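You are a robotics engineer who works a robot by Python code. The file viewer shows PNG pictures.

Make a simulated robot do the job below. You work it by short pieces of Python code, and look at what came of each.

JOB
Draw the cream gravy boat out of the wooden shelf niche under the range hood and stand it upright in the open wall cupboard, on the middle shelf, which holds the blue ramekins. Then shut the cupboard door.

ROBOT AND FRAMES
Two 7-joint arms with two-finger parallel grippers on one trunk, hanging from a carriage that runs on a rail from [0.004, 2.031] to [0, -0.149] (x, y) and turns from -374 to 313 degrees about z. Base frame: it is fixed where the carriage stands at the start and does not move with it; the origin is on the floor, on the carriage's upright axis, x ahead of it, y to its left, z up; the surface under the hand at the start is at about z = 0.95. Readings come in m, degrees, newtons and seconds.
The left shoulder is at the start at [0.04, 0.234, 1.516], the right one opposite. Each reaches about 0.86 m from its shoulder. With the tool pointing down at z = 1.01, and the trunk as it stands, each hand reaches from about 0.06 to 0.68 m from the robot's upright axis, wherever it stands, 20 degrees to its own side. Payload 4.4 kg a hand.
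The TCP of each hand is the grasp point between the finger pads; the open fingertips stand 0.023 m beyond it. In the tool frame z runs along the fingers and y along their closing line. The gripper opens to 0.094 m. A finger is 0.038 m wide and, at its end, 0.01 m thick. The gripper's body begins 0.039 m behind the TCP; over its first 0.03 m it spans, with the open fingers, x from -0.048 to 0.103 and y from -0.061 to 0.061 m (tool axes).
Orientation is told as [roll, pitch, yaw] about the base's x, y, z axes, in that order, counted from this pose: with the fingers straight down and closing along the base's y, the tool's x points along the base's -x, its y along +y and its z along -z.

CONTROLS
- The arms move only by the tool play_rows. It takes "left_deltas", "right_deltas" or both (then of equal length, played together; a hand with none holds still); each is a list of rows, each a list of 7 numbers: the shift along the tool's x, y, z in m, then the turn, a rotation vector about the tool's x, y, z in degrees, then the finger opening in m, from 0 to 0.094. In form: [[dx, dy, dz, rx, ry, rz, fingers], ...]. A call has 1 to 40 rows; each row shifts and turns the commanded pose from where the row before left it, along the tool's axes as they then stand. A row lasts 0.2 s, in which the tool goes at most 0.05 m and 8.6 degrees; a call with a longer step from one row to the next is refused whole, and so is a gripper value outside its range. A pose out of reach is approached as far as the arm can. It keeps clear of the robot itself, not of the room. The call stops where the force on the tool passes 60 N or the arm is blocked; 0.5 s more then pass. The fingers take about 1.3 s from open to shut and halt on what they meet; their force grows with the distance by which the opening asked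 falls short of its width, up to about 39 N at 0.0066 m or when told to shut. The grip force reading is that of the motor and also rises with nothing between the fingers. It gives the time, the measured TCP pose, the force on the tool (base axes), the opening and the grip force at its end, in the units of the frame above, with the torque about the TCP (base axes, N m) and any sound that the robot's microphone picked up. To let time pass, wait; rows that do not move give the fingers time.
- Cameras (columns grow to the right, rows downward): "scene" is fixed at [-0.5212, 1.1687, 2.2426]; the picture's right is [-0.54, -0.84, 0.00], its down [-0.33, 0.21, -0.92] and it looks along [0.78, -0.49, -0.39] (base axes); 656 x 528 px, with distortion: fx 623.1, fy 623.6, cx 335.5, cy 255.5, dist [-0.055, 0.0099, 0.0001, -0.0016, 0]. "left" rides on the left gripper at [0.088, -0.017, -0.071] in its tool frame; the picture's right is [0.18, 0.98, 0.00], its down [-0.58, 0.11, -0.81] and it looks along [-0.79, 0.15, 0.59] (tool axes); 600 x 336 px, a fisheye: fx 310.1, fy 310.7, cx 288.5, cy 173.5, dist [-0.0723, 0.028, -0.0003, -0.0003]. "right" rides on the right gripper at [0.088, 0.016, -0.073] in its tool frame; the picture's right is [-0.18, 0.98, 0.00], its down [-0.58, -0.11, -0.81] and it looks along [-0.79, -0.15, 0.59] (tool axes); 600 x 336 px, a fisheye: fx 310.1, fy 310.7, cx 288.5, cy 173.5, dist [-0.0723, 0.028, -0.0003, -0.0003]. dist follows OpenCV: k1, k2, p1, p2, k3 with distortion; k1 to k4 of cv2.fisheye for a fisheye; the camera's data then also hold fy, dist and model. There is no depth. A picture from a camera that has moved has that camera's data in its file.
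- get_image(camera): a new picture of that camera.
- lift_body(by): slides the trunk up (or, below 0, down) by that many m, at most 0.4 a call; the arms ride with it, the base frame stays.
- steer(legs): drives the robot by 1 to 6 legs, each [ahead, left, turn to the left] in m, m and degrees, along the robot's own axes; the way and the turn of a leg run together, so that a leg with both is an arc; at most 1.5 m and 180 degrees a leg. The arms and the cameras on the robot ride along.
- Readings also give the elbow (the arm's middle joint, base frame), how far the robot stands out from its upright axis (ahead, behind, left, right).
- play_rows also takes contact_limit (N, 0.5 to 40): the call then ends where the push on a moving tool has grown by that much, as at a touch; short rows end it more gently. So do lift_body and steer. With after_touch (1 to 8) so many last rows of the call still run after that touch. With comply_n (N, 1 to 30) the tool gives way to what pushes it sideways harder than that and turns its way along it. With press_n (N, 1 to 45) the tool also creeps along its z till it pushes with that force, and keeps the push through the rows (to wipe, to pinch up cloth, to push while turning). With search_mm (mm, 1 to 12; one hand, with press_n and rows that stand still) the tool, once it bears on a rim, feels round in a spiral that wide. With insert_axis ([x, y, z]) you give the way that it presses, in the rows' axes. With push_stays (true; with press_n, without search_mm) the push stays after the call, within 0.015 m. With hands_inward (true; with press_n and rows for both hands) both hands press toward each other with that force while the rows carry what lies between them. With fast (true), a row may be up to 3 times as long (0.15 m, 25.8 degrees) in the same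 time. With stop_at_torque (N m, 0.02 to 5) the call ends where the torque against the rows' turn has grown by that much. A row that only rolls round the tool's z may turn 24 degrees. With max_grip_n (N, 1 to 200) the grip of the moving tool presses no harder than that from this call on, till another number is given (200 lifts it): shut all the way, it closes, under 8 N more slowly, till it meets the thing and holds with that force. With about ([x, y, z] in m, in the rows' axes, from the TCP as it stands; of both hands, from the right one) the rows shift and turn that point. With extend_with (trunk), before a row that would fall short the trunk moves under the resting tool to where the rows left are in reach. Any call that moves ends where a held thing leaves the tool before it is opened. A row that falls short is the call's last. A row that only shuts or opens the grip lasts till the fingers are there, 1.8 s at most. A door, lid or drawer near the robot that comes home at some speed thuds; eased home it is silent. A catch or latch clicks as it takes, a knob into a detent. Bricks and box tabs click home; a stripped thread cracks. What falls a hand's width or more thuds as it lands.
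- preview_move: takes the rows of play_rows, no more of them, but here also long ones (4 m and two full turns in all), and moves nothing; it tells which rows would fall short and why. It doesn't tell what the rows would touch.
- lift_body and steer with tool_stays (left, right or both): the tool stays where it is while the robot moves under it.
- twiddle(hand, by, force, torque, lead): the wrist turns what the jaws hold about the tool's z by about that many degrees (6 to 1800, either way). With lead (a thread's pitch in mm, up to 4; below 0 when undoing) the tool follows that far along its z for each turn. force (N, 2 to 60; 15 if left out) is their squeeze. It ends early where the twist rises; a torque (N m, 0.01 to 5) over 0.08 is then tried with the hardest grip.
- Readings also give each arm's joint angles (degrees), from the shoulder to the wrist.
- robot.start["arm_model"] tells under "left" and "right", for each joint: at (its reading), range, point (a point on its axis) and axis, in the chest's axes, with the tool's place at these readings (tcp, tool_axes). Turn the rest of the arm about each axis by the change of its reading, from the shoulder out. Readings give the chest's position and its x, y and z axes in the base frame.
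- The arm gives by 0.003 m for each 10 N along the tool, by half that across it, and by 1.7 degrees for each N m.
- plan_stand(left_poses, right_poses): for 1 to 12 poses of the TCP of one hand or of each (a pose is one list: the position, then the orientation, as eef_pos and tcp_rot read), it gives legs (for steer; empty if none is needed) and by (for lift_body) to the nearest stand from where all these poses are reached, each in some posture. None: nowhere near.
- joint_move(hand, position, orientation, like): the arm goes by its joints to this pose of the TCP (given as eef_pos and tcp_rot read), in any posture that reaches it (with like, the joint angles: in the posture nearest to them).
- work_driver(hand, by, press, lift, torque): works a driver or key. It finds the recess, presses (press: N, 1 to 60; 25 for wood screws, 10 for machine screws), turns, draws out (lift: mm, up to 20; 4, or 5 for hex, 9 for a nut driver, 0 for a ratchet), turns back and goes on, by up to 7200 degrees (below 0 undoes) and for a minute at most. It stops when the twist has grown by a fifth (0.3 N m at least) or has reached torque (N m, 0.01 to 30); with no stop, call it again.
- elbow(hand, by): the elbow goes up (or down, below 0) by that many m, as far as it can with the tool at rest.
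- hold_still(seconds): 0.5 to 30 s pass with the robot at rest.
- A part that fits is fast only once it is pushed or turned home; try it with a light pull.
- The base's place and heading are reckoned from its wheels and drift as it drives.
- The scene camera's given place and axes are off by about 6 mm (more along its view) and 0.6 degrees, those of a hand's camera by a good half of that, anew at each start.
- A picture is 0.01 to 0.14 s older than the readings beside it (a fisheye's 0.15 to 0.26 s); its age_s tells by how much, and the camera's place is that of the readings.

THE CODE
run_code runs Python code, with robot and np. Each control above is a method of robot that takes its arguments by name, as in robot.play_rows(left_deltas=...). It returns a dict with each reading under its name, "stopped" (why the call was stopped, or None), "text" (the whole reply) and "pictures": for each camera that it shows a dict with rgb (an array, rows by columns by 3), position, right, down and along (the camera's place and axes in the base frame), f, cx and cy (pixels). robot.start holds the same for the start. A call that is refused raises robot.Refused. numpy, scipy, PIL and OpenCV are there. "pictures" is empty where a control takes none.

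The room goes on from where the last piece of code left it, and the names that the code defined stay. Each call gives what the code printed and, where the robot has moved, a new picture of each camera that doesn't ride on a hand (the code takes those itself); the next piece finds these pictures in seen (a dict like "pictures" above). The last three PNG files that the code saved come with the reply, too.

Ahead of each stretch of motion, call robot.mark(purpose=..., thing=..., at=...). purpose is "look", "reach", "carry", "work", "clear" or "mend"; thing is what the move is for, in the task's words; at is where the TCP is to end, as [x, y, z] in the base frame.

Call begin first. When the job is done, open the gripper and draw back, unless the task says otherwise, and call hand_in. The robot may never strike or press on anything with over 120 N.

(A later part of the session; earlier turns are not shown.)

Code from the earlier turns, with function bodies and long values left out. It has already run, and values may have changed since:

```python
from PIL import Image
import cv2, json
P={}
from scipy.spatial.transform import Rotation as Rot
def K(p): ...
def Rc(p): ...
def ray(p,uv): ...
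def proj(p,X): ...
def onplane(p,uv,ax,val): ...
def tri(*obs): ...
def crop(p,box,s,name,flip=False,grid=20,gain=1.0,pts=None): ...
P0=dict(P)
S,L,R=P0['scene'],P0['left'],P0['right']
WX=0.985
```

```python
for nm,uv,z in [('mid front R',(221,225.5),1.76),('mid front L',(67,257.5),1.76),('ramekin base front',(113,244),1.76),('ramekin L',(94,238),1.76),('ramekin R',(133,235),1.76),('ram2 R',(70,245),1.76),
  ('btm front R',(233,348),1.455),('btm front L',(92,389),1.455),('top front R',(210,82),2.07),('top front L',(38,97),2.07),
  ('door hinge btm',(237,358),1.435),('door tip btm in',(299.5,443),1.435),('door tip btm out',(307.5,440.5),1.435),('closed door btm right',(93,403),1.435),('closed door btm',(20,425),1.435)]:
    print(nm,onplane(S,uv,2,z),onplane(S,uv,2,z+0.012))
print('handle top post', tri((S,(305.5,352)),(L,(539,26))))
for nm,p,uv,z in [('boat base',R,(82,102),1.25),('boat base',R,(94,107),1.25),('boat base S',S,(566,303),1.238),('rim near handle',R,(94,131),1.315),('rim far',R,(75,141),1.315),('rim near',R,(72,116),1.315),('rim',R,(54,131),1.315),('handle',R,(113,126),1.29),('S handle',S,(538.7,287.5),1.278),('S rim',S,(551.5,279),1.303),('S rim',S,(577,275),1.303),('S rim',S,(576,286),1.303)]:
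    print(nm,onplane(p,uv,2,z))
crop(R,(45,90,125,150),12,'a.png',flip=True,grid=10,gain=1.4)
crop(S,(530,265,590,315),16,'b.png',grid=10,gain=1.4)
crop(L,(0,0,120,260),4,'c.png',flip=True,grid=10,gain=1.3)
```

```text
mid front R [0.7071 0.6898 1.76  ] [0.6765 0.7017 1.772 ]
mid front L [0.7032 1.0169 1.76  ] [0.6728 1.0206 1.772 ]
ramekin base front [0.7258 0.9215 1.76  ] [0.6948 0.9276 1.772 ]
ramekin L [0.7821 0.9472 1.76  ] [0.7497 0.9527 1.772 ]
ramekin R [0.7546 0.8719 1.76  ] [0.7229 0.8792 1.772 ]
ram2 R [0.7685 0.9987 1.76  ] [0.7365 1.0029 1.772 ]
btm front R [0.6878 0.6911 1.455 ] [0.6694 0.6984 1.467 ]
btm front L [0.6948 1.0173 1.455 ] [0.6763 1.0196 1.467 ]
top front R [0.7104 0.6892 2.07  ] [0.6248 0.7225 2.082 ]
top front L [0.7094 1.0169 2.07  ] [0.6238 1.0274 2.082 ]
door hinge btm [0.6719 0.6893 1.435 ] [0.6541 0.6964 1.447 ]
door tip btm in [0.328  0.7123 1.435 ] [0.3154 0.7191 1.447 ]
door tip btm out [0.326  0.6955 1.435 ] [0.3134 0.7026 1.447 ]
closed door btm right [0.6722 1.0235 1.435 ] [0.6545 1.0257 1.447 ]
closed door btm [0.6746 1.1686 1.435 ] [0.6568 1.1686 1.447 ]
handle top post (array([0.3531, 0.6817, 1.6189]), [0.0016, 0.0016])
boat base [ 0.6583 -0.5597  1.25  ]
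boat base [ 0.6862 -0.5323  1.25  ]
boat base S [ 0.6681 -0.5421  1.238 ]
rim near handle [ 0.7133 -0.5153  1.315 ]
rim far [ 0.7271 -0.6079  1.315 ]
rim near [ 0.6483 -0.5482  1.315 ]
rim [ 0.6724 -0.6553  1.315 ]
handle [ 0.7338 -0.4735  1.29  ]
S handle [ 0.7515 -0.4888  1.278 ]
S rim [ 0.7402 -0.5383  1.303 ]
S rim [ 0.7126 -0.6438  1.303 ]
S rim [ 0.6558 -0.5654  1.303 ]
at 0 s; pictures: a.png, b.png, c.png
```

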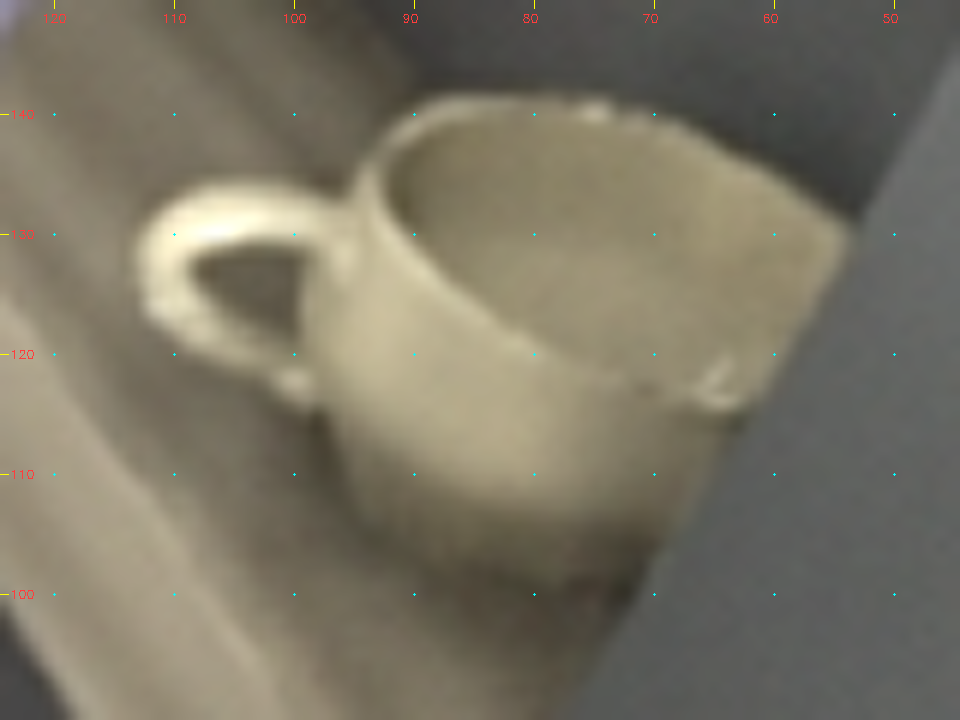

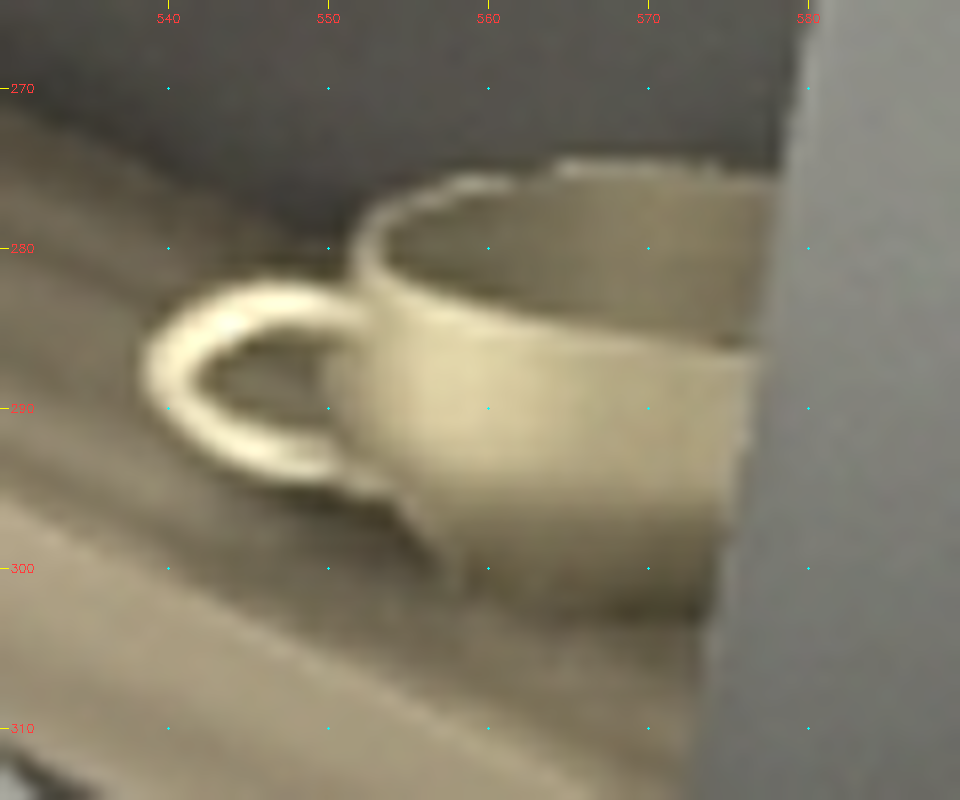

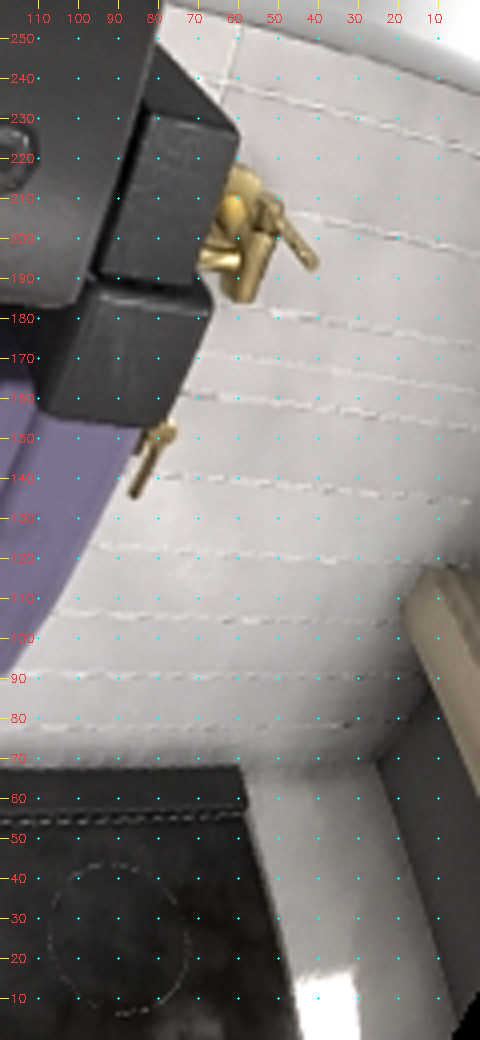

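```python
AM=robot.start['arm_model']
R0=np.diag([-1.,1,-1])
def rpy2R(r): return Rot.from_euler('xyz',r,degrees=True).as_matrix()@R0
def R2rpy(M): return Rot.from_matrix(M@R0.T).as_euler('xyz',degrees=True)
def Rz(a): return Rot.from_euler('z',a,degrees=True).as_matrix()
def toolR(az,tilt,roll=0):
    # z along azimuth az, tilted down; camera (x) on top
    a,t=np.radians([az,tilt])
    z=np.array([np.cos(a)*np.cos(t),np.sin(a)*np.cos(t),-np.sin(t)])
    x=np.array([np.cos(a)*np.sin(t),np.sin(a)*np.sin(t),np.cos(t)])
    return np.stack([x,np.cross(z,x),z],1)@Rz(roll)
def rodr(ax,a):
    Kx=np.array([[0,-ax[2],ax[1]],[ax[2],0,-ax[0]],[-ax[1],ax[0],0]]);return np.eye(3)+np.sin(a)*Kx+(1-np.cos(a))*Kx@Kx
AMn={h:{k:np.array(v,float) for k,v in AM[h].items()} for h in AM}
for h in AMn: AMn[h]['axis']/=np.linalg.norm(AMn[h]['axis'],axis=1)[:,None]
def fk(h,q):
    m=AMn[h];Rr=np.eye(3);t=np.zeros(3);pts=[];axs=[]
    for i in range(7):
        p=m['point'][i];a=m['axis'][i]
        pts.append(Rr@p+t);axs.append(Rr@a)
        Ri=rodr(a,np.radians(q[i]-m['at'][i]))
        t=t+Rr@(p-Ri@p);Rr=Rr@Ri
    return Rr@m['tcp']+t,Rr@m['tool_axes'].T,np.array(pts),np.array(axs)
for h in ['left','right']:
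    print(h,fk(h,[0,0,0,0,0,0,0]))
    print(fk(h,[0,0,0,90,0,0,0])[:2])
g=[0.725,-0.49,1.29]+list(R2rpy(toolR(-120,28)))
print(g)
print(robot.plan_stand(left_poses=[g,[0.78,-0.39,1.35]+g[3:]]))
print(robot.plan_stand(left_poses=[[0.75,0.785,1.81]+list(R2rpy(toolR(0,28)))]))
print(robot.preview_move(left_deltas=[[0,-0.1,0.3,0,0,-60,0.094]]))
```

```text
left (array([ 0.0401,  0.2345, -0.862 ]), array([[-1.    ,  0.0003,  0.0001],
       [ 0.0003,  1.    ,  0.0002],
       [-0.0001,  0.0001, -1.    ]]), array([[ 0.04  ,  0.1614,  0.    ],
       [ 0.04  ,  0.2344,  0.    ],
       [ 0.04  ,  0.2345, -0.1123],
       [ 0.0712,  0.2344, -0.3745],
       [ 0.0401,  0.2345, -0.4787],
       [ 0.0401,  0.2345, -0.7   ],
       [ 0.0401,  0.2345, -0.755 ]]), array([[ 0.    , -1.    ,  0.    ],
       [ 1.    ,  0.    ,  0.    ],
       [-0.    , -0.0001,  1.    ],
       [-0.    , -1.    , -0.0001],
       [-0.    , -0.0001,  1.    ],
       [-0.0001, -1.    , -0.0001],
       [-0.0001, -0.0002,  1.    ]]))
(array([ 0.5588,  0.2345, -0.4056]), array([[ 0.0001,  0.0001,  1.    ],
       [ 0.0003,  1.    ,  0.    ],
       [-1.    ,  0.0003,  0.0001]]))
right (array([ 0.0398, -0.2344, -0.862 ]), array([[-1.    , -0.0002, -0.0001],
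       [-0.0002,  1.    , -0.0001],
       [ 0.0001, -0.0001, -1.    ]]), array([[ 0.04  , -0.1614,  0.    ],
       [ 0.04  , -0.2343,  0.    ],
       [ 0.04  , -0.2343, -0.1124],
       [ 0.0712, -0.2344, -0.3745],
       [ 0.0399, -0.2343, -0.4788],
       [ 0.0399, -0.2344, -0.7   ],
       [ 0.0399, -0.2344, -0.755 ]]), array([[ 0.    , -1.    ,  0.    ],
       [-1.    ,  0.    ,  0.    ],
       [-0.    , -0.    , -1.    ],
       [ 0.    , -1.    ,  0.    ],
       [-0.0001,  0.    , -1.    ],
       [ 0.0001, -1.    ,  0.0001],
       [-0.0001, -0.0001, -1.    ]]))
(array([ 0.5587, -0.2344, -0.4059]), array([[-0.0001,  0.0001,  1.    ],
       [-0.0002,  1.    , -0.0001],
       [-1.    , -0.0002, -0.0001]]))
[0.725, -0.49, 1.29, np.float64(6.3611093629270335e-15), np.float64(62.000000000000014), np.float64(60.000000000000036)]
{'stopped': None, 'text': 'legs: [[-0.0003, -0.1463, 0.0], [0.0, 0.0, -90.0]]\nby: -0.1', 'legs': [[-0.0003, -0.1463, 0.0], [0.0, 0.0, -90.0]], 'by': -0.1, 'pictures': {}}
{'stopped': None, 'text': 'legs: [[0.0008, 0.4483, 0.0], [0.0, 0.0, -30.0]]\nby: 0.1', 'legs': [[0.0008, 0.4483, 0.0], [0.0, 0.0, -30.0]], 'by': 0.1, 'pictures': {}}
{'stopped': None, 'text': 'every row is in reach', 'every row is in reach': '', 'pictures': {}}
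at 0 s; pictures: scene
```

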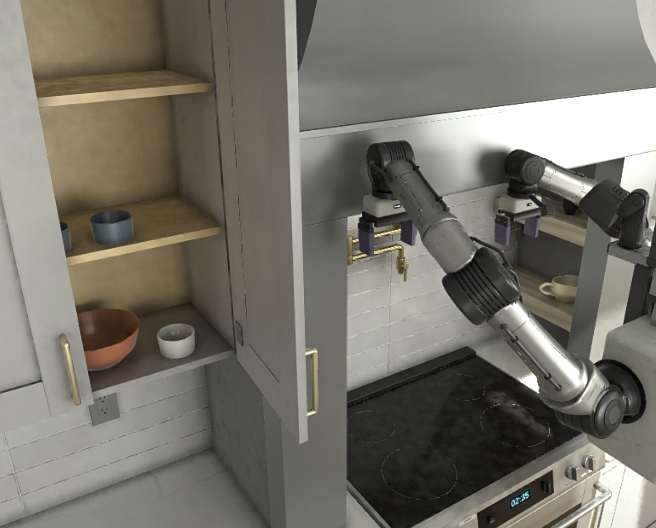

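```python
def ik(h,p,Rt,q0,it=100,null=0.0,qref=None):
    q=np.array(q0,float);lo,hi=AMn[h]['range'].T
    for k in range(it):
        x,Rr,pts,axs=fk(h,q)
        e=np.r_[p-x,0.25*Rot.from_matrix(Rt@Rr.T).as_rotvec()]
        if np.linalg.norm(e)<2e-4 and (null==0 or k>3):break
        J=np.r_[np.cross(axs,x-pts).T,0.25*axs.T]
        Jp=J.T@np.linalg.inv(J@J.T+1e-4*np.eye(6))
        dq=Jp@e
        if null and k<3:
            u=(q-(lo+hi)/2)/((hi-lo)/2)
            dq+=(np.eye(7)-Jp@J)@(-null*u**5)
        dq*=min(1,0.3/np.abs(dq).max())
        q=np.clip(q+np.degrees(dq),lo,hi)
    return q,np.linalg.norm(e)
def tochest(st,p,Rt):
    y0,hd,z=st;return Rz(-hd)@(np.array(p)-[0,y0,z]),Rz(-hd)@Rt
BOX={'pilR':([.505,-.68,.95],[.592,-.483,1.8]),'pilL':([.505,.483,.95],[.592,.68,1.8]),'hood':([.5,-.68,1.8],[.99,.68,2.8]),
'sideR':([.505,-.68,.95],[.99,-.643,1.8]),'sideL':([.505,.643,.95],[.99,.68,1.8]),
'shR1':([.59,-.65,1.195],[.99,-.483,1.25]),'shR2':([.59,-.65,1.503],[.99,-.483,1.562]),'shL1':([.59,.483,1.195],[.99,.65,1.25]),'shL2':([.59,.483,1.503],[.99,.65,1.562]),
'wall':([.985,-2,0],[1.2,3,3]),'counter':([.27,-2,0],[1,3,.96]),'faucet':([.88,-.05,1.36],[.99,.28,1.62]),
'door':([.315,.688,1.435],[.67,.72,2.5]),'hdl':([.345,.65,1.48],[.365,.69,1.63]),'door2':([.655,1.02,1.435],[.99,1.7,2.5]),'cside':([.67,.675,1.44],[.99,.695,2.5]),
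'cb':([.675,.68,1.435],[.99,1.4,1.465]),'cm':([.69,.68,1.745],[.99,1.4,1.77]),'ct':([.69,.68,2.05],[.99,1.4,2.08]),'cupR':([.655,-1.6,1.435],[.99,-.68,2.5])}
def hand_pts(op=0.094):
    Ps=[]
    for x in(-.048,0,.05,.103):
        for y in(-.061,0,.061):
            for z in(-.039,-.069,-.095):Ps.append([x,y,z])
    for x in(-.019,.019):
        for y in(-op/2-.01,op/2+.01):
            for z in(.023,-.01):Ps.append([x,y,z])
    return np.array(Ps)
def body(h,q,st,op=.094):
    x,Rr,pts,axs=fk(h,q);out=[]
    for s in np.linspace(0,1,6):out.append((pts[1]*(1-s)+pts[3]*s,.065,'upper'))
    for s in np.linspace(0,1,7):out.append((pts[3]*(1-s)+pts[5]*s,.06 if s<.2 else .05,'fore'))
    for p in hand_pts(op):out.append((x+Rr@p,0,'hand'))
    y0,hd,z=st
    return np.array([o[0] for o in out])@Rz(hd).T+[0,y0,z],np.array([o[1] for o in out]),[o[2] for o in out]
def clear(h,q,st,skip=(),op=.094):
    Pp,rr,nm=body(h,q,st,op);best=(9,)
    for k,(a,b) in BOX.items():
        if k in skip:continue
        d=np.linalg.norm(np.maximum(0,np.maximum(np.array(a)-Pp,Pp-np.array(b))),axis=1)-rr
        i=d.argmin()
        if d[i]<best[0]:best=(round(float(d[i]),3),k,nm[i])
    return best
def sols(h,p,Rt,st,n=150):
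    rng=np.random.default_rng(0);lo,hi=AMn[h]['range'].T;pc,Rcc=tochest(st,p,Rt);o=[]
    for i in range(n):
        q,e=ik(h,pc,Rcc,lo+(hi-lo)*rng.random(7),60)
        if e<1e-3 and all(np.abs(q-a).max()>18 for a in o):o.append(q)
    o.sort(key=lambda q:(q[5]>0,q[6]>0 if q[5]<0 else q[4]>0,q[2]))
    for q in o:
        el=Rz(st[1])@fk(h,q)[2][3]+[0,st[0],st[2]]
        print(np.round(q),np.round(el,2),clear(h,q,st,skip=('shR1','cm')))
print('B');sols('left',[.725,-.49,1.29],toolR(-120,25),(-.13,-75,1.515))
print('D');sols('left',[.75,.785,1.81],toolR(0,25),(.74,-15,1.60))
print('D2');sols('left',[.75,.785,1.81],toolR(0,25),(.62,-15,1.60))
```

```text
B
[ 103.   72. -143.   61. -164.  -57.   66.] [ 0.61 -0.15  1.52] (0.069, 'pilR', 'hand')
[ 59.  76. -77.  61. 164. -57.  83.] [ 0.61 -0.12  1.46] (0.069, 'pilR', 'hand')
[ 32.  71. -33.  61. 142. -62.  94.] [ 0.6  -0.11  1.41] (0.069, 'pilR', 'hand')
[ 24.  63. -11.  61. 124. -69. 101.] [ 0.58 -0.12  1.37] (0.069, 'pilR', 'hand')
[ 26.  47.  19.  61.  93. -87. 107.] [ 0.54 -0.17  1.31] (0.069, 'pilR', 'hand')
[  36.   34.   41.   61.   65. -104.  104.] [ 0.51 -0.24  1.29] (0.069, 'pilR', 'hand')
[  47.   26.   59.   61.   39. -115.   95.] [ 0.48 -0.3   1.3 ] (0.069, 'pilR', 'hand')
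[  85.   24.  115.   61.  -48. -112.   51.] [ 0.49 -0.38  1.48] (0.039, 'pilR', 'upper')
[104.  37. 145.  61. -88. -90.  42.] [ 0.54 -0.32  1.56] (0.069, 'pilR', 'hand')
[  83.   76. -112.   61.   -1.   56. -104.] [ 0.61 -0.13  1.49] (0.069, 'pilR', 'hand')
[ 64.  77. -85.  61. -13.  57. -98.] [ 0.61 -0.12  1.47] (0.069, 'pilR', 'hand')
[ 41.  74. -50.  61. -29.  60. -90.] [ 0.6  -0.11  1.43] (0.069, 'pilR', 'hand')
[ 28.  69. -25.  61. -44.  64. -83.] [ 0.59 -0.11  1.4 ] (0.069, 'pilR', 'hand')
[ 23.  61.  -6.  61. -61.  71. -77.] [ 0.58 -0.12  1.36] (0.069, 'pilR', 'hand')
[ 27.  46.  21.  61. -89.  88. -73.] [ 0.54 -0.17  1.3 ] (0.069, 'pilR', 'hand')
[  38.   32.   45.   61. -120.  106.  -77.] [ 0.5  -0.25  1.29] (0.069, 'pilR', 'hand')
[  47.   26.   59.   61. -140.  115.  -85.] [ 0.48 -0.3   1.3 ] (0.069, 'pilR', 'hand')
[ 105.   71. -147.   61.   19.   58. -115.] [ 0.61 -0.15  1.53] (0.069, 'pilR', 'hand')
[  85.   24.  113.   61.  133.  113. -128.] [ 0.49 -0.38  1.47] (0.038, 'pilR', 'upper')
[ 105.   38.  147.   61.   89.   88. -138.] [ 0.55 -0.31  1.56] (0.069, 'pilR', 'hand')
D
[ 145.   17. -145.   73.   89.  -44. -110.] [0.35 0.99 1.88] (0.004, 'door', 'hand')
[ 130.   28. -114.   73.   68.  -63. -115.] [0.4  1.03 1.81] (0.004, 'door', 'hand')
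[ 116.   30.  -87.   73.   53.  -76. -122.] [0.43 1.03 1.75] (0.004, 'door', 'hand')
[ 102.   27.  -62.   73.   36.  -86. -133.] [0.46 1.01 1.69] (0.004, 'door', 'hand')
[  93.   20.  -42.   73.   22.  -92. -143.] [0.47 0.97 1.64] (0.004, 'door', 'hand')
[  87.   11.  -23.   73.    5.  -95. -156.] [0.47 0.92 1.61] (0.004, 'door', 'hand')
[  84.   -3.   -1.   73.  -16.  -93. -172.] [0.46 0.84 1.59] (0.004, 'door', 'hand')
[ 87. -18.  23.  73. -38. -85. 172.] [0.42 0.76 1.61] (-0.026, 'door', 'upper')
[ 145.   16. -147.   73.  -89.   43.   70.] [0.34 0.98 1.89] (0.004, 'door', 'hand')
[ 128.   29. -109.   73. -115.   65.   64.] [0.41 1.03 1.8 ] (0.004, 'door', 'hand')
[ 112.   30.  -79.   73. -132.   79.   55.] [0.44 1.03 1.73] (0.004, 'door', 'hand')
[ 101.   26.  -59.   73. -145.   87.   46.] [0.46 1.01 1.68] (0.004, 'door', 'hand')
[  91.   17.  -35.   73. -164.   93.   32.] [0.47 0.95 1.63] (0.004, 'door', 'hand')
[ 85. -12.  12.  73. 151.  89.  -1.] [0.44 0.79 1.6 ] (0.004, 'door', 'hand')
[ 89. -23.  32.  73. 135.  81. -12.] [0.4  0.74 1.62] (-0.047, 'door', 'upper')
D2
[ 150.   31. -147.   80.   85.  -42. -117.] [0.33 0.96 1.87] (0.004, 'door', 'hand')
[ 139.   41. -123.   80.   72.  -56. -121.] [0.36 1.   1.81] (0.004, 'door', 'hand')
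[ 126.   44. -102.   80.   62.  -66. -126.] [0.39 1.01 1.77] (0.004, 'door', 'hand')
[ 112.   44.  -78.   80.   52.  -76. -132.] [0.42 1.   1.71] (0.004, 'door', 'hand')
[ 101.   41.  -60.   80.   43.  -83. -139.] [0.44 0.98 1.67] (0.004, 'door', 'hand')
[  90.   33.  -37.   80.   29.  -91. -150.] [0.46 0.94 1.63] (0.004, 'door', 'hand')
[  82.   14.   -6.   80.    2.  -97. -172.] [0.47 0.83 1.58] (0.004, 'door', 'hand')
[ -32.  147.   36.   80.   83.  -44. -117.] [0.33 0.97 1.86] (0.005, 'door', 'hand')
[ -44.  138.   61.   80.   70.  -58. -121.] [0.37 1.   1.81] (0.004, 'door', 'hand')
[ -66.  135.   99.   80.   53.  -75. -131.] [0.41 1.   1.72] (0.004, 'door', 'hand')
[ 83.   0.  13.  80. -17. -95. 172.] [0.46 0.75 1.58] (-0.036, 'door', 'upper')
[ 89. -14.  35.  80. -37. -87. 156.] [0.44 0.67 1.62] (-0.065, 'door', 'upper')
[ 99. -23.  55.  80. -51. -77. 146.] [0.4  0.63 1.67] (-0.05, 'door', 'fore')
[ 150.  -13.  147.   80. -114.  -21.  136.] [0.28 0.72 1.9 ] (-0.051, 'door', 'fore')
[ 148.   34. -143.   80.  -98.   44.   63.] [0.33 0.97 1.86] (0.004, 'door', 'hand')
[ 132.   43. -112.   80. -113.   62.   57.] [0.38 1.   1.79] (0.004, 'door', 'hand')
[ 117.   45.  -86.   80. -124.   73.   50.] [0.41 1.   1.73] (0.004, 'door', 'hand')
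[ 100.   41.  -57.   80. -138.   84.   40.] [0.44 0.98 1.67] (0.004, 'door', 'hand')
[  85.   25.  -21.   80. -164.   95.   20.] [0.47 0.89 1.6 ] (0.004, 'door', 'hand')
[-32. 147.  36.  80. -97.  44.  63.] [0.33 0.97 1.86] (0.004, 'door', 'hand')
[ -44.  138.   61.   80. -110.   58.   58.] [0.37 1.   1.8 ] (0.004, 'door', 'hand')
[ -66.  135.   99.   80. -127.   75.   49.] [0.41 1.   1.72] (0.004, 'door', 'hand')
[ 84.  -3.  18.  80. 158.  94. -12.] [0.46 0.73 1.59] (-0.057, 'door', 'upper')
[140. -23. 126.  80.  89.  36. -51.] [0.3  0.66 1.86] (-0.05, 'door', 'fore')
[150. -13. 147.  80.  66.  21. -44.] [0.28 0.72 1.9 ] (-0.051, 'door', 'fore')
at 0 s; pictures: none, as the robot has not moved
```

```python
qL0=np.array(robot.start['left_joint angles']);qR0=np.array(robot.start['right_joint angles'])
def jpath(h,qa,qb,st,n=16,verbose=False):
    xa=fk(h,qa)[0];xb=fk(h,qb)[0];dev=0;cl=(9,);sink=0
    for s in np.linspace(0,1,n+1)[1:]:
        q=qa+(qb-qa)*s;x,Rr,pts,_=fk(h,q)
        u=np.clip((x-xa)@(xb-xa)/((xb-xa)@(xb-xa)),0,1);dev=max(dev,np.linalg.norm(x-xa-u*(xb-xa)))
        sink=max(sink,min(xa[2],xb[2])-x[2])
        c=clear(h,q,st)
        if c[0]<cl[0]:cl=c+(round(s,2),)
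        if verbose:print(round(s,2),np.round(Rz(st[1])@x+[0,st[0],st[2]],2),np.round(Rz(st[1])@Rr[:,2],2),np.round(Rz(st[1])@pts[3]+[0,st[0],st[2]],2),c)
    return cl,round(dev,3),round(sink,3)
print(clear('left',qL0,(0,0,1.515)))
for Q in [[23,61,-6,61,-61,71,-77],[0,45,-10,110,-80,60,-60],[0,30,-10,120,-100,50,-60],[10,40,-20,125,-100,60,-40]]:
    for y0 in(0,-.14):print(Q,y0,jpath('left',qL0,np.array(Q,float),(y0,0,1.515)))
jpath('left',qL0,np.array([0,45,-10,110,-80,60,-60.]),(-.14,0,1.515),verbose=True)
print('pre');sols('left',[.775,-.40,1.36],toolR(-120,25),(-.14,-78,1.515),60)
print('pre2');sols('left',[.74,-.25,1.40],toolR(-115,25),(-.14,-78,1.515),60)
```

```text
(0.03, 'hood', 'fore')
[23, 61, -6, 61, -61, 71, -77] 0 ((-0.05, 'door', 'fore', np.float64(0.38)), np.float64(0.374), 0)
[23, 61, -6, 61, -61, 71, -77] -0.14 ((-0.04, 'hdl', 'fore', np.float64(0.69)), np.float64(0.374), 0)
[0, 45, -10, 110, -80, 60, -60] 0 ((-0.032, 'hdl', 'fore', np.float64(0.44)), np.float64(0.346), 0)
[0, 45, -10, 110, -80, 60, -60] -0.14 ((0.0, 'pilL', 'hand', np.float64(0.19)), np.float64(0.346), 0)
[0, 30, -10, 120, -100, 50, -60] 0 ((-0.023, 'hdl', 'fore', np.float64(0.38)), np.float64(0.372), 0)
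[0, 30, -10, 120, -100, 50, -60] -0.14 ((0.0, 'pilL', 'hand', np.float64(0.25)), np.float64(0.372), 0)
[10, 40, -20, 125, -100, 60, -40] 0 ((-0.008, 'hdl', 'fore', np.float64(0.38)), np.float64(0.338), 0)
[10, 40, -20, 125, -100, 60, -40] -0.14 ((0.0, 'pilL', 'hand', np.float64(0.25)), np.float64(0.338), 0)
0.06 [0.45 0.37 1.75] [ 0.17  0.12 -0.98] [0.12 0.36 1.77] (0.016, 'hood', 'hand')
0.12 [0.47 0.43 1.71] [ 0.3   0.27 -0.91] [0.11 0.38 1.74] (0.009, 'pilL', 'hand')
0.19 [0.48 0.49 1.69] [ 0.42  0.4  -0.81] [0.1  0.41 1.71] (0.0, 'pilL', 'hand')
0.25 [0.5  0.54 1.66] [ 0.53  0.51 -0.68] [0.1  0.43 1.68] (0.0, 'pilL', 'hand')
0.31 [0.51 0.57 1.63] [ 0.63  0.57 -0.53] [0.09 0.44 1.64] (0.0, 'pilL', 'hand')
0.38 [0.52 0.58 1.6 ] [ 0.73  0.57 -0.38] [0.08 0.46 1.61] (0.0, 'pilL', 'hand')
0.44 [0.53 0.58 1.57] [ 0.83  0.51 -0.24] [0.08 0.46 1.57] (0.0, 'pilL', 'hand')
0.5 [0.55 0.56 1.54] [ 0.91  0.39 -0.12] [0.07 0.47 1.53] (0.0, 'pilL', 'hand')
0.56 [0.55 0.52 1.5 ] [ 0.98  0.22 -0.03] [0.07 0.47 1.49] (0.0, 'pilL', 'hand')
0.62 [0.55 0.47 1.46] [1.   0.01 0.02] [0.07 0.46 1.45] (0.0, 'pilL', 'hand')
0.69 [0.55 0.41 1.41] [ 0.98 -0.22  0.02] [0.06 0.46 1.41] (0.0, 'pilL', 'hand')
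0.75 [0.54 0.35 1.37] [ 0.9  -0.44 -0.01] [0.06 0.44 1.38] (0.002, 'pilL', 'hand')
0.81 [0.51 0.28 1.32] [ 0.77 -0.63 -0.07] [0.06 0.43 1.34] (0.061, 'pilL', 'hand')
0.88 [0.49 0.22 1.28] [ 0.61 -0.77 -0.17] [0.07 0.41 1.31] (0.131, 'pilL', 'fore')
0.94 [0.46 0.17 1.24] [ 0.43 -0.85 -0.29] [0.07 0.38 1.28] (0.166, 'pilL', 'fore')
1.0 [0.43 0.12 1.2 ] [ 0.26 -0.87 -0.42] [0.07 0.36 1.25] (0.206, 'counter', 'hand')
pre
[ 114.   93. -128.   62.  164.  -70.   85.] [ 0.61 -0.06  1.5 ] (0.056, 'shR2', 'hand')
[ -19.  102.  -23.   62. -164.  -70.   67.] [ 0.61 -0.1   1.57] (0.056, 'shR2', 'hand')
[-46.  85.  35.  62. 159. -70.  87.] [ 0.61 -0.06  1.49] (0.056, 'shR2', 'hand')
[  27.   48.   49.   62.   77. -112.  109.] [ 0.55 -0.19  1.32] (0.056, 'shR2', 'hand')
[-66.  87.  52.  62. 164. -70.  85.] [ 0.61 -0.06  1.5 ] (0.056, 'shR2', 'hand')
[ 128.   55.  140.   62. -113.  -89.   45.] [ 0.58 -0.23  1.62] (0.056, 'shR2', 'hand')
[ 137.   95. -147.   62.  -22.   71.  -93.] [ 0.61 -0.06  1.49] (0.056, 'shR2', 'hand')
[  96.   93. -112.   62.  -14.   69.  -97.] [ 0.61 -0.07  1.5 ] (0.056, 'shR2', 'hand')
[-35.  84.  28.  62. -25.  71. -91.] [ 0.6  -0.06  1.48] (0.056, 'shR2', 'hand')
[  6.  62.  33.  62. -70.  91. -73.] [ 0.58 -0.1   1.36] (0.056, 'shR2', 'hand')
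[  30.   47.   52.   62. -108.  115.  -72.] [ 0.55 -0.2   1.32] (0.056, 'shR2', 'hand')
[ -66.  133.  -52.   62.   88.  103. -138.] [ 0.57 -0.29  1.59] (0.056, 'shR2', 'hand')
[ 101.   41.  117.   62.  108.  115. -137.] [ 0.55 -0.33  1.55] (0.056, 'shR2', 'hand')
[ 133.   58.  143.   62.   59.   85. -133.] [ 0.59 -0.21  1.62] (0.056, 'shR2', 'hand')
pre2
[ 167.  129. -109.   83.  104. -107.  121.] [ 0.53 -0.03  1.3 ] (0.053, 'faucet', 'fore')
[ 117.  120. -105.   83.  138.  -78.  104.] [0.54 0.08 1.43] (0.053, 'faucet', 'fore')
[ 89. 117. -97.  83. 158. -70.  90.] [0.55 0.08 1.51] (0.053, 'faucet', 'fore')
[  37.  118.  -81.   83. -164.  -68.   62.] [0.56 0.02 1.64] (0.053, 'faucet', 'fore')
[  -2.   49.   72.   83.   96. -115.  123.] [ 0.53 -0.07  1.29] (0.053, 'faucet', 'fore')
[-66.  60.  76.  83. 140. -77. 103.] [0.54 0.08 1.44] (0.053, 'faucet', 'fore')
[ 124.   47.  106.   83.  -96. -115.   25.] [ 0.57 -0.27  1.64] (0.053, 'faucet', 'fore')
[ 163.   55.  109.   83. -124.  -88.   35.] [ 0.57 -0.13  1.7 ] (0.039, 'hood', 'upper')
[ 143.  124. -108.   83.  -59.   91.  -66.] [0.54 0.04 1.36] (0.053, 'faucet', 'fore')
[ 170.  130. -108.   83.  -78.  109.  -59.] [ 0.53 -0.04  1.3 ] (0.053, 'faucet', 'fore')
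[ 125.  121. -106.   83.  -47.   81.  -73.] [0.54 0.07 1.41] (0.053, 'faucet', 'fore')
[-23.  53.  71.  83. -69.  99. -61.] [0.53 0.   1.33] (0.053, 'faucet', 'fore')
[ -2.  49.  72.  83. -84. 115. -57.] [ 0.53 -0.07  1.29] (0.053, 'faucet', 'fore')
[-50.  58.  73.  83. -51.  84. -70.] [0.54 0.06 1.4 ] (0.053, 'faucet', 'fore')
[ -56.  133.  -74.   83.   84.  115. -155.] [ 0.57 -0.27  1.64] (0.053, 'faucet', 'fore')
[ 124.   47.  106.   83.   84.  115. -155.] [ 0.57 -0.27  1.64] (0.053, 'faucet', 'fore')
[ 160.   54.  109.   83.   58.   89. -146.] [ 0.57 -0.14  1.7 ] (0.04, 'hood', 'upper')
at 0 s; pictures: none, as the robot has not moved
```

```python
from scipy.interpolate import PchipInterpolator
state=dict(robot.start)
def cur(h): return np.array(state[h+'_eef_pos']),rpy2R(state[h+'_tcp_rot'])
def torows(p0,Ra,poses,ops):
    rows=[];p=np.array(p0);Rr=Ra
    if np.isscalar(ops):ops=[ops]*len(poses)
    for (pn,Rn),o in zip(poses,ops):
        rows.append([float(v) for v in np.r_[Rr.T@(pn-p),np.degrees(Rot.from_matrix(Rr.T@Rn).as_rotvec()),o]]);p=np.array(pn);Rr=Rn
    return rows
def spline(W,n=None,ds=0.04,da=7.0,ease=True):
    # W rows: x,y,z,az,tilt
    W=np.array(W,float)
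    d=np.maximum(np.linalg.norm(np.diff(W[:,:3],axis=0),axis=1)/ds,np.linalg.norm(np.diff(W[:,3:],axis=0),axis=1)/da)
    t=np.r_[0,np.cumsum(d)];f=PchipInterpolator(t,W)
    tt=np.linspace(0,t[-1],400);V=f(tt)
    d=np.maximum(np.linalg.norm(np.diff(V[:,:3],axis=0),axis=1)/ds,np.linalg.norm(np.diff(V[:,3:],axis=0),axis=1)/da)
    s=np.r_[0,np.cumsum(d)]
    if n is None:n=int(np.ceil(s[-1]))+(2 if ease else 0)
    w=np.ones(n)
    if ease and n>=4:w[0]=w[-1]=.33;w[1]=w[-2]=.67
    u=np.cumsum(w)/w.sum()*s[-1]
    V=f(np.interp(u,s,tt))
    return [(v[:3],toolR(*v[3:])) for v in V]
def rel(st,w,st0=(0,0,1.515)):
    p=Rz(st0[1]-st[1])@(np.array(w[:3])-[0,st[0],st[2]])+[0,st0[0],st0[2]]
    return list(p)+[w[3]-st[1]+st0[1]]+list(w[4:])
stB=(-.14,-70,1.515);stD=(.72,-15,1.6)
wB=rel(stB,[.725,-.49,1.29,-120,25]);wP=rel(stB,[.76,-.38,1.37,-120,25]);wD=rel(stD,[.75,.785,1.81,0,25])
print(np.round(wB,3),np.round(wP,3),np.round(wD,3))
p0,Ra=cur('left')
def sim(h,q,poses,st,null=0.3,verbose=True,op=.094):
    for i,(p,Rt) in enumerate(poses):
        q,e=ik(h,*tochest(st,p,Rt),q,30,null=null)
        if verbose and (i%3==0 or i==len(poses)-1):print(i,np.round(p,2),np.round(q),round(e,3),np.round(Rz(st[1])@fk(h,q)[2][3]+[0,st[0],st[2]],2),clear(h,q,st,op=op))
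    return q
for name,W in {'neg':[list(p0)+[180,90],[.40,.33,1.55,60,80],[.50,.25,1.38,-20,50],[.55,.25,1.37,-45,25]],
               'pos':[list(p0)+[-180,90],[.40,.33,1.55,-120,80],[.50,.25,1.38,-70,50],[.55,.25,1.37,-45,25]]}.items():
    ps=spline(W,n=20)
    print(name,robot.preview_move(left_deltas=torows(p0,Ra,ps,.094))['text'])
    ps2=ps+spline([W[-1],wP,wB],n=6)
    print(name,'+B',robot.preview_move(left_deltas=torows(p0,Ra,ps2,.094))['text'])
    ps3=ps2+spline([wB,wP,[.35,.15,1.25,-20,25],[.5,.2,1.7,15,25],wD],n=14)
    print(name,'+D',robot.preview_move(left_deltas=torows(p0,Ra,ps3,.094))['text'])
    sim('left',qL0,spline(W),(0,0,1.515))
```

```text
[  0.577   0.562   1.29  -50.     25.   ] [  0.485   0.632   1.37  -50.     25.   ] [ 0.708  0.257  1.725 15.    25.   ]
neg every row is in reach
neg +B left hand would fall short: row 26 (row 26: joint 1 at its end (1 is at the shoulder); short by 0.035 m and 0.0 degrees; another posture of the arm reaches the last pose; with extend_with the robot looks for a place from which the rows are in reach)
neg +D left hand would fall short: row 26, 32, 33, 34, 35, 36, 37, 38, 39 (row 26: joint 1 at its end (1 is at the shoulder); short by 0.035 m and 0.0 degrees; another posture of the arm reaches the last pose; with extend_with the robot looks for a place from which the rows are in reach)
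0 [0.42 0.44 1.78] [ -13.  138.   33.   72.  133. -113.    9.] 0.0 [0.13 0.47 1.79] (0.031, 'hood', 'hand')
3 [0.41 0.42 1.74] [ -12.  134.   35.   82.  132. -110.   -3.] 0.0 [0.12 0.49 1.78] (0.021, 'hood', 'hand')
6 [0.41 0.4  1.7 ] [ -11.  131.   35.   91.  131. -106.  -18.] 0.0 [0.12 0.51 1.76] (0.016, 'hood', 'hand')
9 [0.4  0.39 1.66] [ -12.  129.   35.   99.  130. -102.  -33.] 0.0 [0.12 0.51 1.75] (0.044, 'hood', 'fore')
12 [0.4  0.37 1.62] [-14. 128.  36. 107. 126. -97. -48.] 0.0 [0.12 0.52 1.75] (0.049, 'hood', 'fore')
15 [0.4  0.35 1.58] [-17. 127.  36. 115. 121. -91. -62.] 0.0 [0.13 0.52 1.74] (0.061, 'pilL', 'hand')
18 [0.4  0.33 1.54] [-20. 126.  38. 122. 115. -85. -75.] 0.0 [0.15 0.52 1.73] (0.095, 'pilL', 'hand')
21 [0.41 0.3  1.49] [-27. 127.  38. 128. 104. -75. -86.] 0.0 [0.17 0.52 1.72] (0.096, 'pilL', 'hand')
24 [0.44 0.28 1.44] [-35. 129.  38. 131.  89. -64. -94.] 0.0 [0.2  0.51 1.71] (0.124, 'pilL', 'hand')
27 [0.47 0.26 1.4 ] [ -42.  131.   36.  131.   71.  -51. -100.] 0.0 [0.23 0.51 1.69] (0.128, 'hdl', 'upper')
30 [0.5  0.25 1.38] [ -45.  130.   31.  128.   52.  -34. -105.] 0.0 [0.24 0.51 1.67] (0.115, 'hdl', 'upper')
33 [0.53 0.25 1.37] [ -52.  124.   32.  122.   27.  -15. -101.] 0.0 [0.23 0.53 1.63] (0.096, 'hdl', 'upper')
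36 [0.55 0.25 1.37] [-66. 118.  46. 115.   4.  -3. -92.] 0.0 [0.23 0.55 1.57] (0.085, 'pilL', 'fore')
pos every row is in reach
pos +B left hand would fall short: row 24, 25, 26 (row 24: joint 1, 5 at its end (1 is at the shoulder); short by 0.051 m and 1.0 degrees; another posture of the arm reaches the last pose; with extend_with the robot looks for a place from which the rows are in reach)
pos +D left hand would fall short: row 24, 25, 26, 27, 28, 32, 33, 34, 35, 36, 37, 38, 39 (row 24: joint 1, 5 at its end (1 is at the shoulder); short by 0.051 m and 1.0 degrees; another posture of the arm reaches the last pose; with extend_with the robot looks for a place from which the rows are in reach)
0 [0.42 0.44 1.77] [ -12.  137.   33.   73.  134. -112.   14.] 0.0 [0.13 0.47 1.79] (0.032, 'hood', 'hand')
3 [0.41 0.4  1.7 ] [ -10.  132.   31.   91.  134. -104.   42.] 0.0 [0.11 0.5  1.77] (0.026, 'hood', 'hand')
6 [0.4  0.37 1.62] [-13. 128.  32. 104. 134. -95.  71.] 0.0 [0.12 0.52 1.75] (0.04, 'hood', 'fore')
9 [0.4  0.33 1.55] [-20. 124.  33. 113. 133. -84.  97.] 0.0 [0.14 0.53 1.72] (0.074, 'hood', 'fore')
12 [0.42 0.29 1.48] [-31. 123.  35. 117. 131. -69. 116.] 0.0 [0.18 0.54 1.69] (0.109, 'pilL', 'fore')
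15 [0.46 0.26 1.41] [-44. 124.  36. 115. 132. -49. 126.] 0.0 [0.22 0.53 1.66] (0.092, 'pilL', 'fore')
18 [0.5  0.25 1.38] [-51. 124.  36. 113. 135. -30. 132.] 0.0 [0.23 0.53 1.64] (0.08, 'pilL', 'fore')
21 [0.53 0.25 1.37] [-56. 121.  37. 114. 137. -10. 136.] 0.0 [0.23 0.54 1.61] (0.079, 'pilL', 'fore')
24 [0.55 0.25 1.37] [-61. 120.  39. 115. 133.   5. 141.] 0.0 [0.23 0.55 1.59] (0.085, 'pilL', 'fore')
at 0 s; pictures: scene
```

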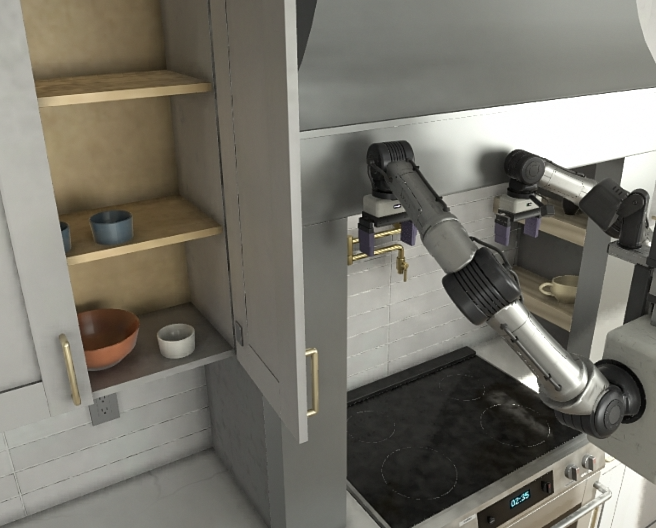

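```python
stB=(-.14,-72,1.515)
wB=rel(stB,[.725,-.49,1.29,-120,25]);wP=rel(stB,[.76,-.38,1.37,-120,25]);wP2=rel(stB,[.66,-.32,1.39,-115,25])
res={}
for e in [[.38,.42,1.38,-35,25],[.34,.42,1.38,-35,25],[.36,.36,1.38,-35,25],[.32,.44,1.36,-35,35],[.38,.42,1.33,-20,25],[.40,.40,1.42,-20,25]]:
  for m in [[.33,.42,1.55,70,85],[.28,.42,1.5,50,85]]:
    W=[list(p0)+[180,90],m,e]
    ps=spline(W,n=22)
    t1=robot.preview_move(left_deltas=torows(p0,Ra,ps,.094))['text']
    ps3=ps+spline([W[-1],wP2,wP,wB],n=6)+spline([wB,wP,[.35,.15,1.25,-20,25],[.5,.2,1.7,15,25],wD],n=12)
    t3=robot.preview_move(left_deltas=torows(p0,Ra,ps3,.094))['text']
    print(e,m,np.round(sim('left',qL0,spline(W),(0,0,1.515),verbose=False)),'\n   ',t1[:170],'\n   ',t3[:170])
```

```text
[0.38, 0.42, 1.38, -35, 25] [0.33, 0.42, 1.55, 70, 85] [  34.  111.  -61.  130.   24.   10. -121.] 
    left hand would fall short: row 20, 21, 22 (row 20: joint 1, 7 at its end (1 is at the shoulder); short by 0.006 m and 5.0 degrees; another posture of the arm reaches the 
    left hand would fall short: row 20, 21, 22, 23, 24, 25, 26, 27, 28, 29, 30, 31, 32, 34, 35, 36, 37, 38, 39 (row 20: joint 1, 7 at its end (1 is at the shoulder); short by
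[0.38, 0.42, 1.38, -35, 25] [0.28, 0.42, 1.5, 50, 85] [  32.  111.  -60.  130.   29.   11. -126.] 
    left hand would fall short: row 16, 17, 18 (row 16: joint 4 at its end (1 is at the shoulder); short by 0.008 m and 6.0 degrees; another posture of the arm reaches the la 
    left hand would fall short: row 16, 17, 18, 34, 35, 36, 37, 38, 39 (row 16: joint 4 at its end (1 is at the shoulder); short by 0.008 m and 6.0 degrees; another posture o
[0.34, 0.42, 1.38, -35, 25] [0.33, 0.42, 1.55, 70, 85] [  45.  116.  -73.  135.   21.   12. -122.] 
    left hand would fall short: row 17, 18, 20, 21, 22 (row 17: joint 4 at its end (1 is at the shoulder); short by 0.004 m and 3.0 degrees; another posture of the arm reache 
    left hand would fall short: row 17, 18, 20, 21, 22, 23, 24, 25, 26, 27, 28, 29, 30, 31, 32, 33, 34, 35, 36, 37, 38, 39 (row 17: joint 4 at its end (1 is at the shoulder);
[0.34, 0.42, 1.38, -35, 25] [0.28, 0.42, 1.5, 50, 85] [  42.  116.  -72.  135.   26.   12. -126.] 
    left hand would fall short: row 16, 17, 18, 19, 20 (row 16: joint 4 at its end (1 is at the shoulder); short by 0.015 m and 12.0 degrees; another posture of the arm reach 
    left hand would fall short: row 16, 17, 18, 19, 20, 28, 34, 35, 36, 37, 38, 39 (row 16: joint 4 at its end (1 is at the shoulder); short by 0.015 m and 12.0 degrees; anot
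[0.36, 0.36, 1.38, -35, 25] [0.33, 0.42, 1.55, 70, 85] [  44.  108.  -68.  141.   13.   -2. -111.] 
    left hand would fall short: row 16, 17, 18, 19, 20, 21, 22 (row 16: joint 4 at its end (1 is at the shoulder); short by 0.006 m and 4.0 degrees; another posture of the ar 
    left hand would fall short: row 16, 17, 18, 19, 20, 21, 22, 23, 24, 25, 26, 27, 28, 29, 30, 31, 32, 33, 34, 35, 36, 37, 38, 39 (row 16: joint 4 at its end (1 is at the sh
[0.36, 0.36, 1.38, -35, 25] [0.28, 0.42, 1.5, 50, 85] [  45.  108.  -69.  141.   17.   -3. -116.] 
    left hand would fall short: row 15, 16, 17, 18, 19, 20, 21, 22 (row 15: joint 4 at its end (1 is at the shoulder); short by 0.008 m and 4.0 degrees; another posture of th 
    left hand would fall short: row 15, 16, 17, 18, 19, 20, 21, 22, 23, 28, 34, 35, 36, 37, 38, 39 (row 15: joint 4 at its end (1 is at the shoulder); short by 0.008 m and 4.
[0.32, 0.44, 1.36, -35, 35] [0.33, 0.42, 1.55, 70, 85] [  25.  122.  -64.  134.   31.   14. -131.] 
    left hand would fall short: row 20, 21, 22 (row 20: joint 1, 7 at its end (1 is at the shoulder); short by 0.012 m and 8.0 degrees; another posture of the arm reaches the 
    left hand would fall short: row 20, 21, 22, 23, 24, 25, 26, 27, 28, 29, 30, 31, 32, 33, 34, 35, 36, 37, 38, 39 (row 20: joint 1, 7 at its end (1 is at the shoulder); shor
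[0.32, 0.44, 1.36, -35, 35] [0.28, 0.42, 1.5, 50, 85] [ 146.  134. -128.  134.   92.  -70. -172.] 
    left hand would fall short: row 16, 17, 18, 19 (row 16: joint 4 at its end (1 is at the shoulder); short by 0.009 m and 6.0 degrees; another posture of the arm reaches th 
    left hand would fall short: row 16, 17, 18, 19, 28, 34, 35, 36, 37, 38, 39 (row 16: joint 4 at its end (1 is at the shoulder); short by 0.009 m and 6.0 degrees; another p
[0.38, 0.42, 1.33, -20, 25] [0.33, 0.42, 1.55, 70, 85] [ 58. 105. -89. 134. -18. -12. -82.] 
    left hand would fall short: row 17, 18, 19 (row 17: joint 4 at its end (1 is at the shoulder); short by 0.005 m and 2.0 degrees; another posture of the arm reaches the la 
    left hand would fall short: row 17, 18, 19, 23, 24, 25, 26, 27, 28, 29, 30, 31, 32, 34, 35, 36, 37, 38, 39 (row 17: joint 4 at its end (1 is at the shoulder); short by 0.
[0.38, 0.42, 1.33, -20, 25] [0.28, 0.42, 1.5, 50, 85] [ 63. 105. -92. 134. -13. -12. -88.] 
    left hand would fall short: row 16, 17, 18, 19, 20, 21 (row 16: joint 4 at its end (1 is at the shoulder); short by 0.015 m and 7.0 degrees; another posture of the arm re 
    left hand would fall short: row 16, 17, 18, 19, 20, 21, 34, 35, 36, 37, 38, 39 (row 16: joint 4 at its end (1 is at the shoulder); short by 0.015 m and 7.0 degrees; anoth
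[0.4, 0.4, 1.42, -20, 25] [0.33, 0.42, 1.55, 70, 85] [  40.  109.  -56.  138.   23.  -14. -109.] 
    every row is in reach 
    left hand would fall short: row 23, 24, 25, 26, 27, 28, 29, 30, 31, 32, 34, 35, 36, 37, 38, 39 (row 23: joint 1, 7 at its end (1 is at the shoulder); short by 0.014 m and
[0.4, 0.4, 1.42, -20, 25] [0.28, 0.42, 1.5, 50, 85] [  43.  108.  -58.  138.   27.  -15. -113.] 
    left hand would fall short: row 17, 18, 19, 20 (row 17: joint 4 at its end (1 is at the shoulder); short by 0.018 m and 12.0 degrees; another posture of the arm reaches t 
    left hand would fall short: row 17, 18, 19, 20, 34, 35, 36, 37, 38, 39 (row 17: joint 4 at its end (1 is at the shoulder); short by 0.018 m and 12.0 degrees; another post
at 0 s; pictures: scene
```

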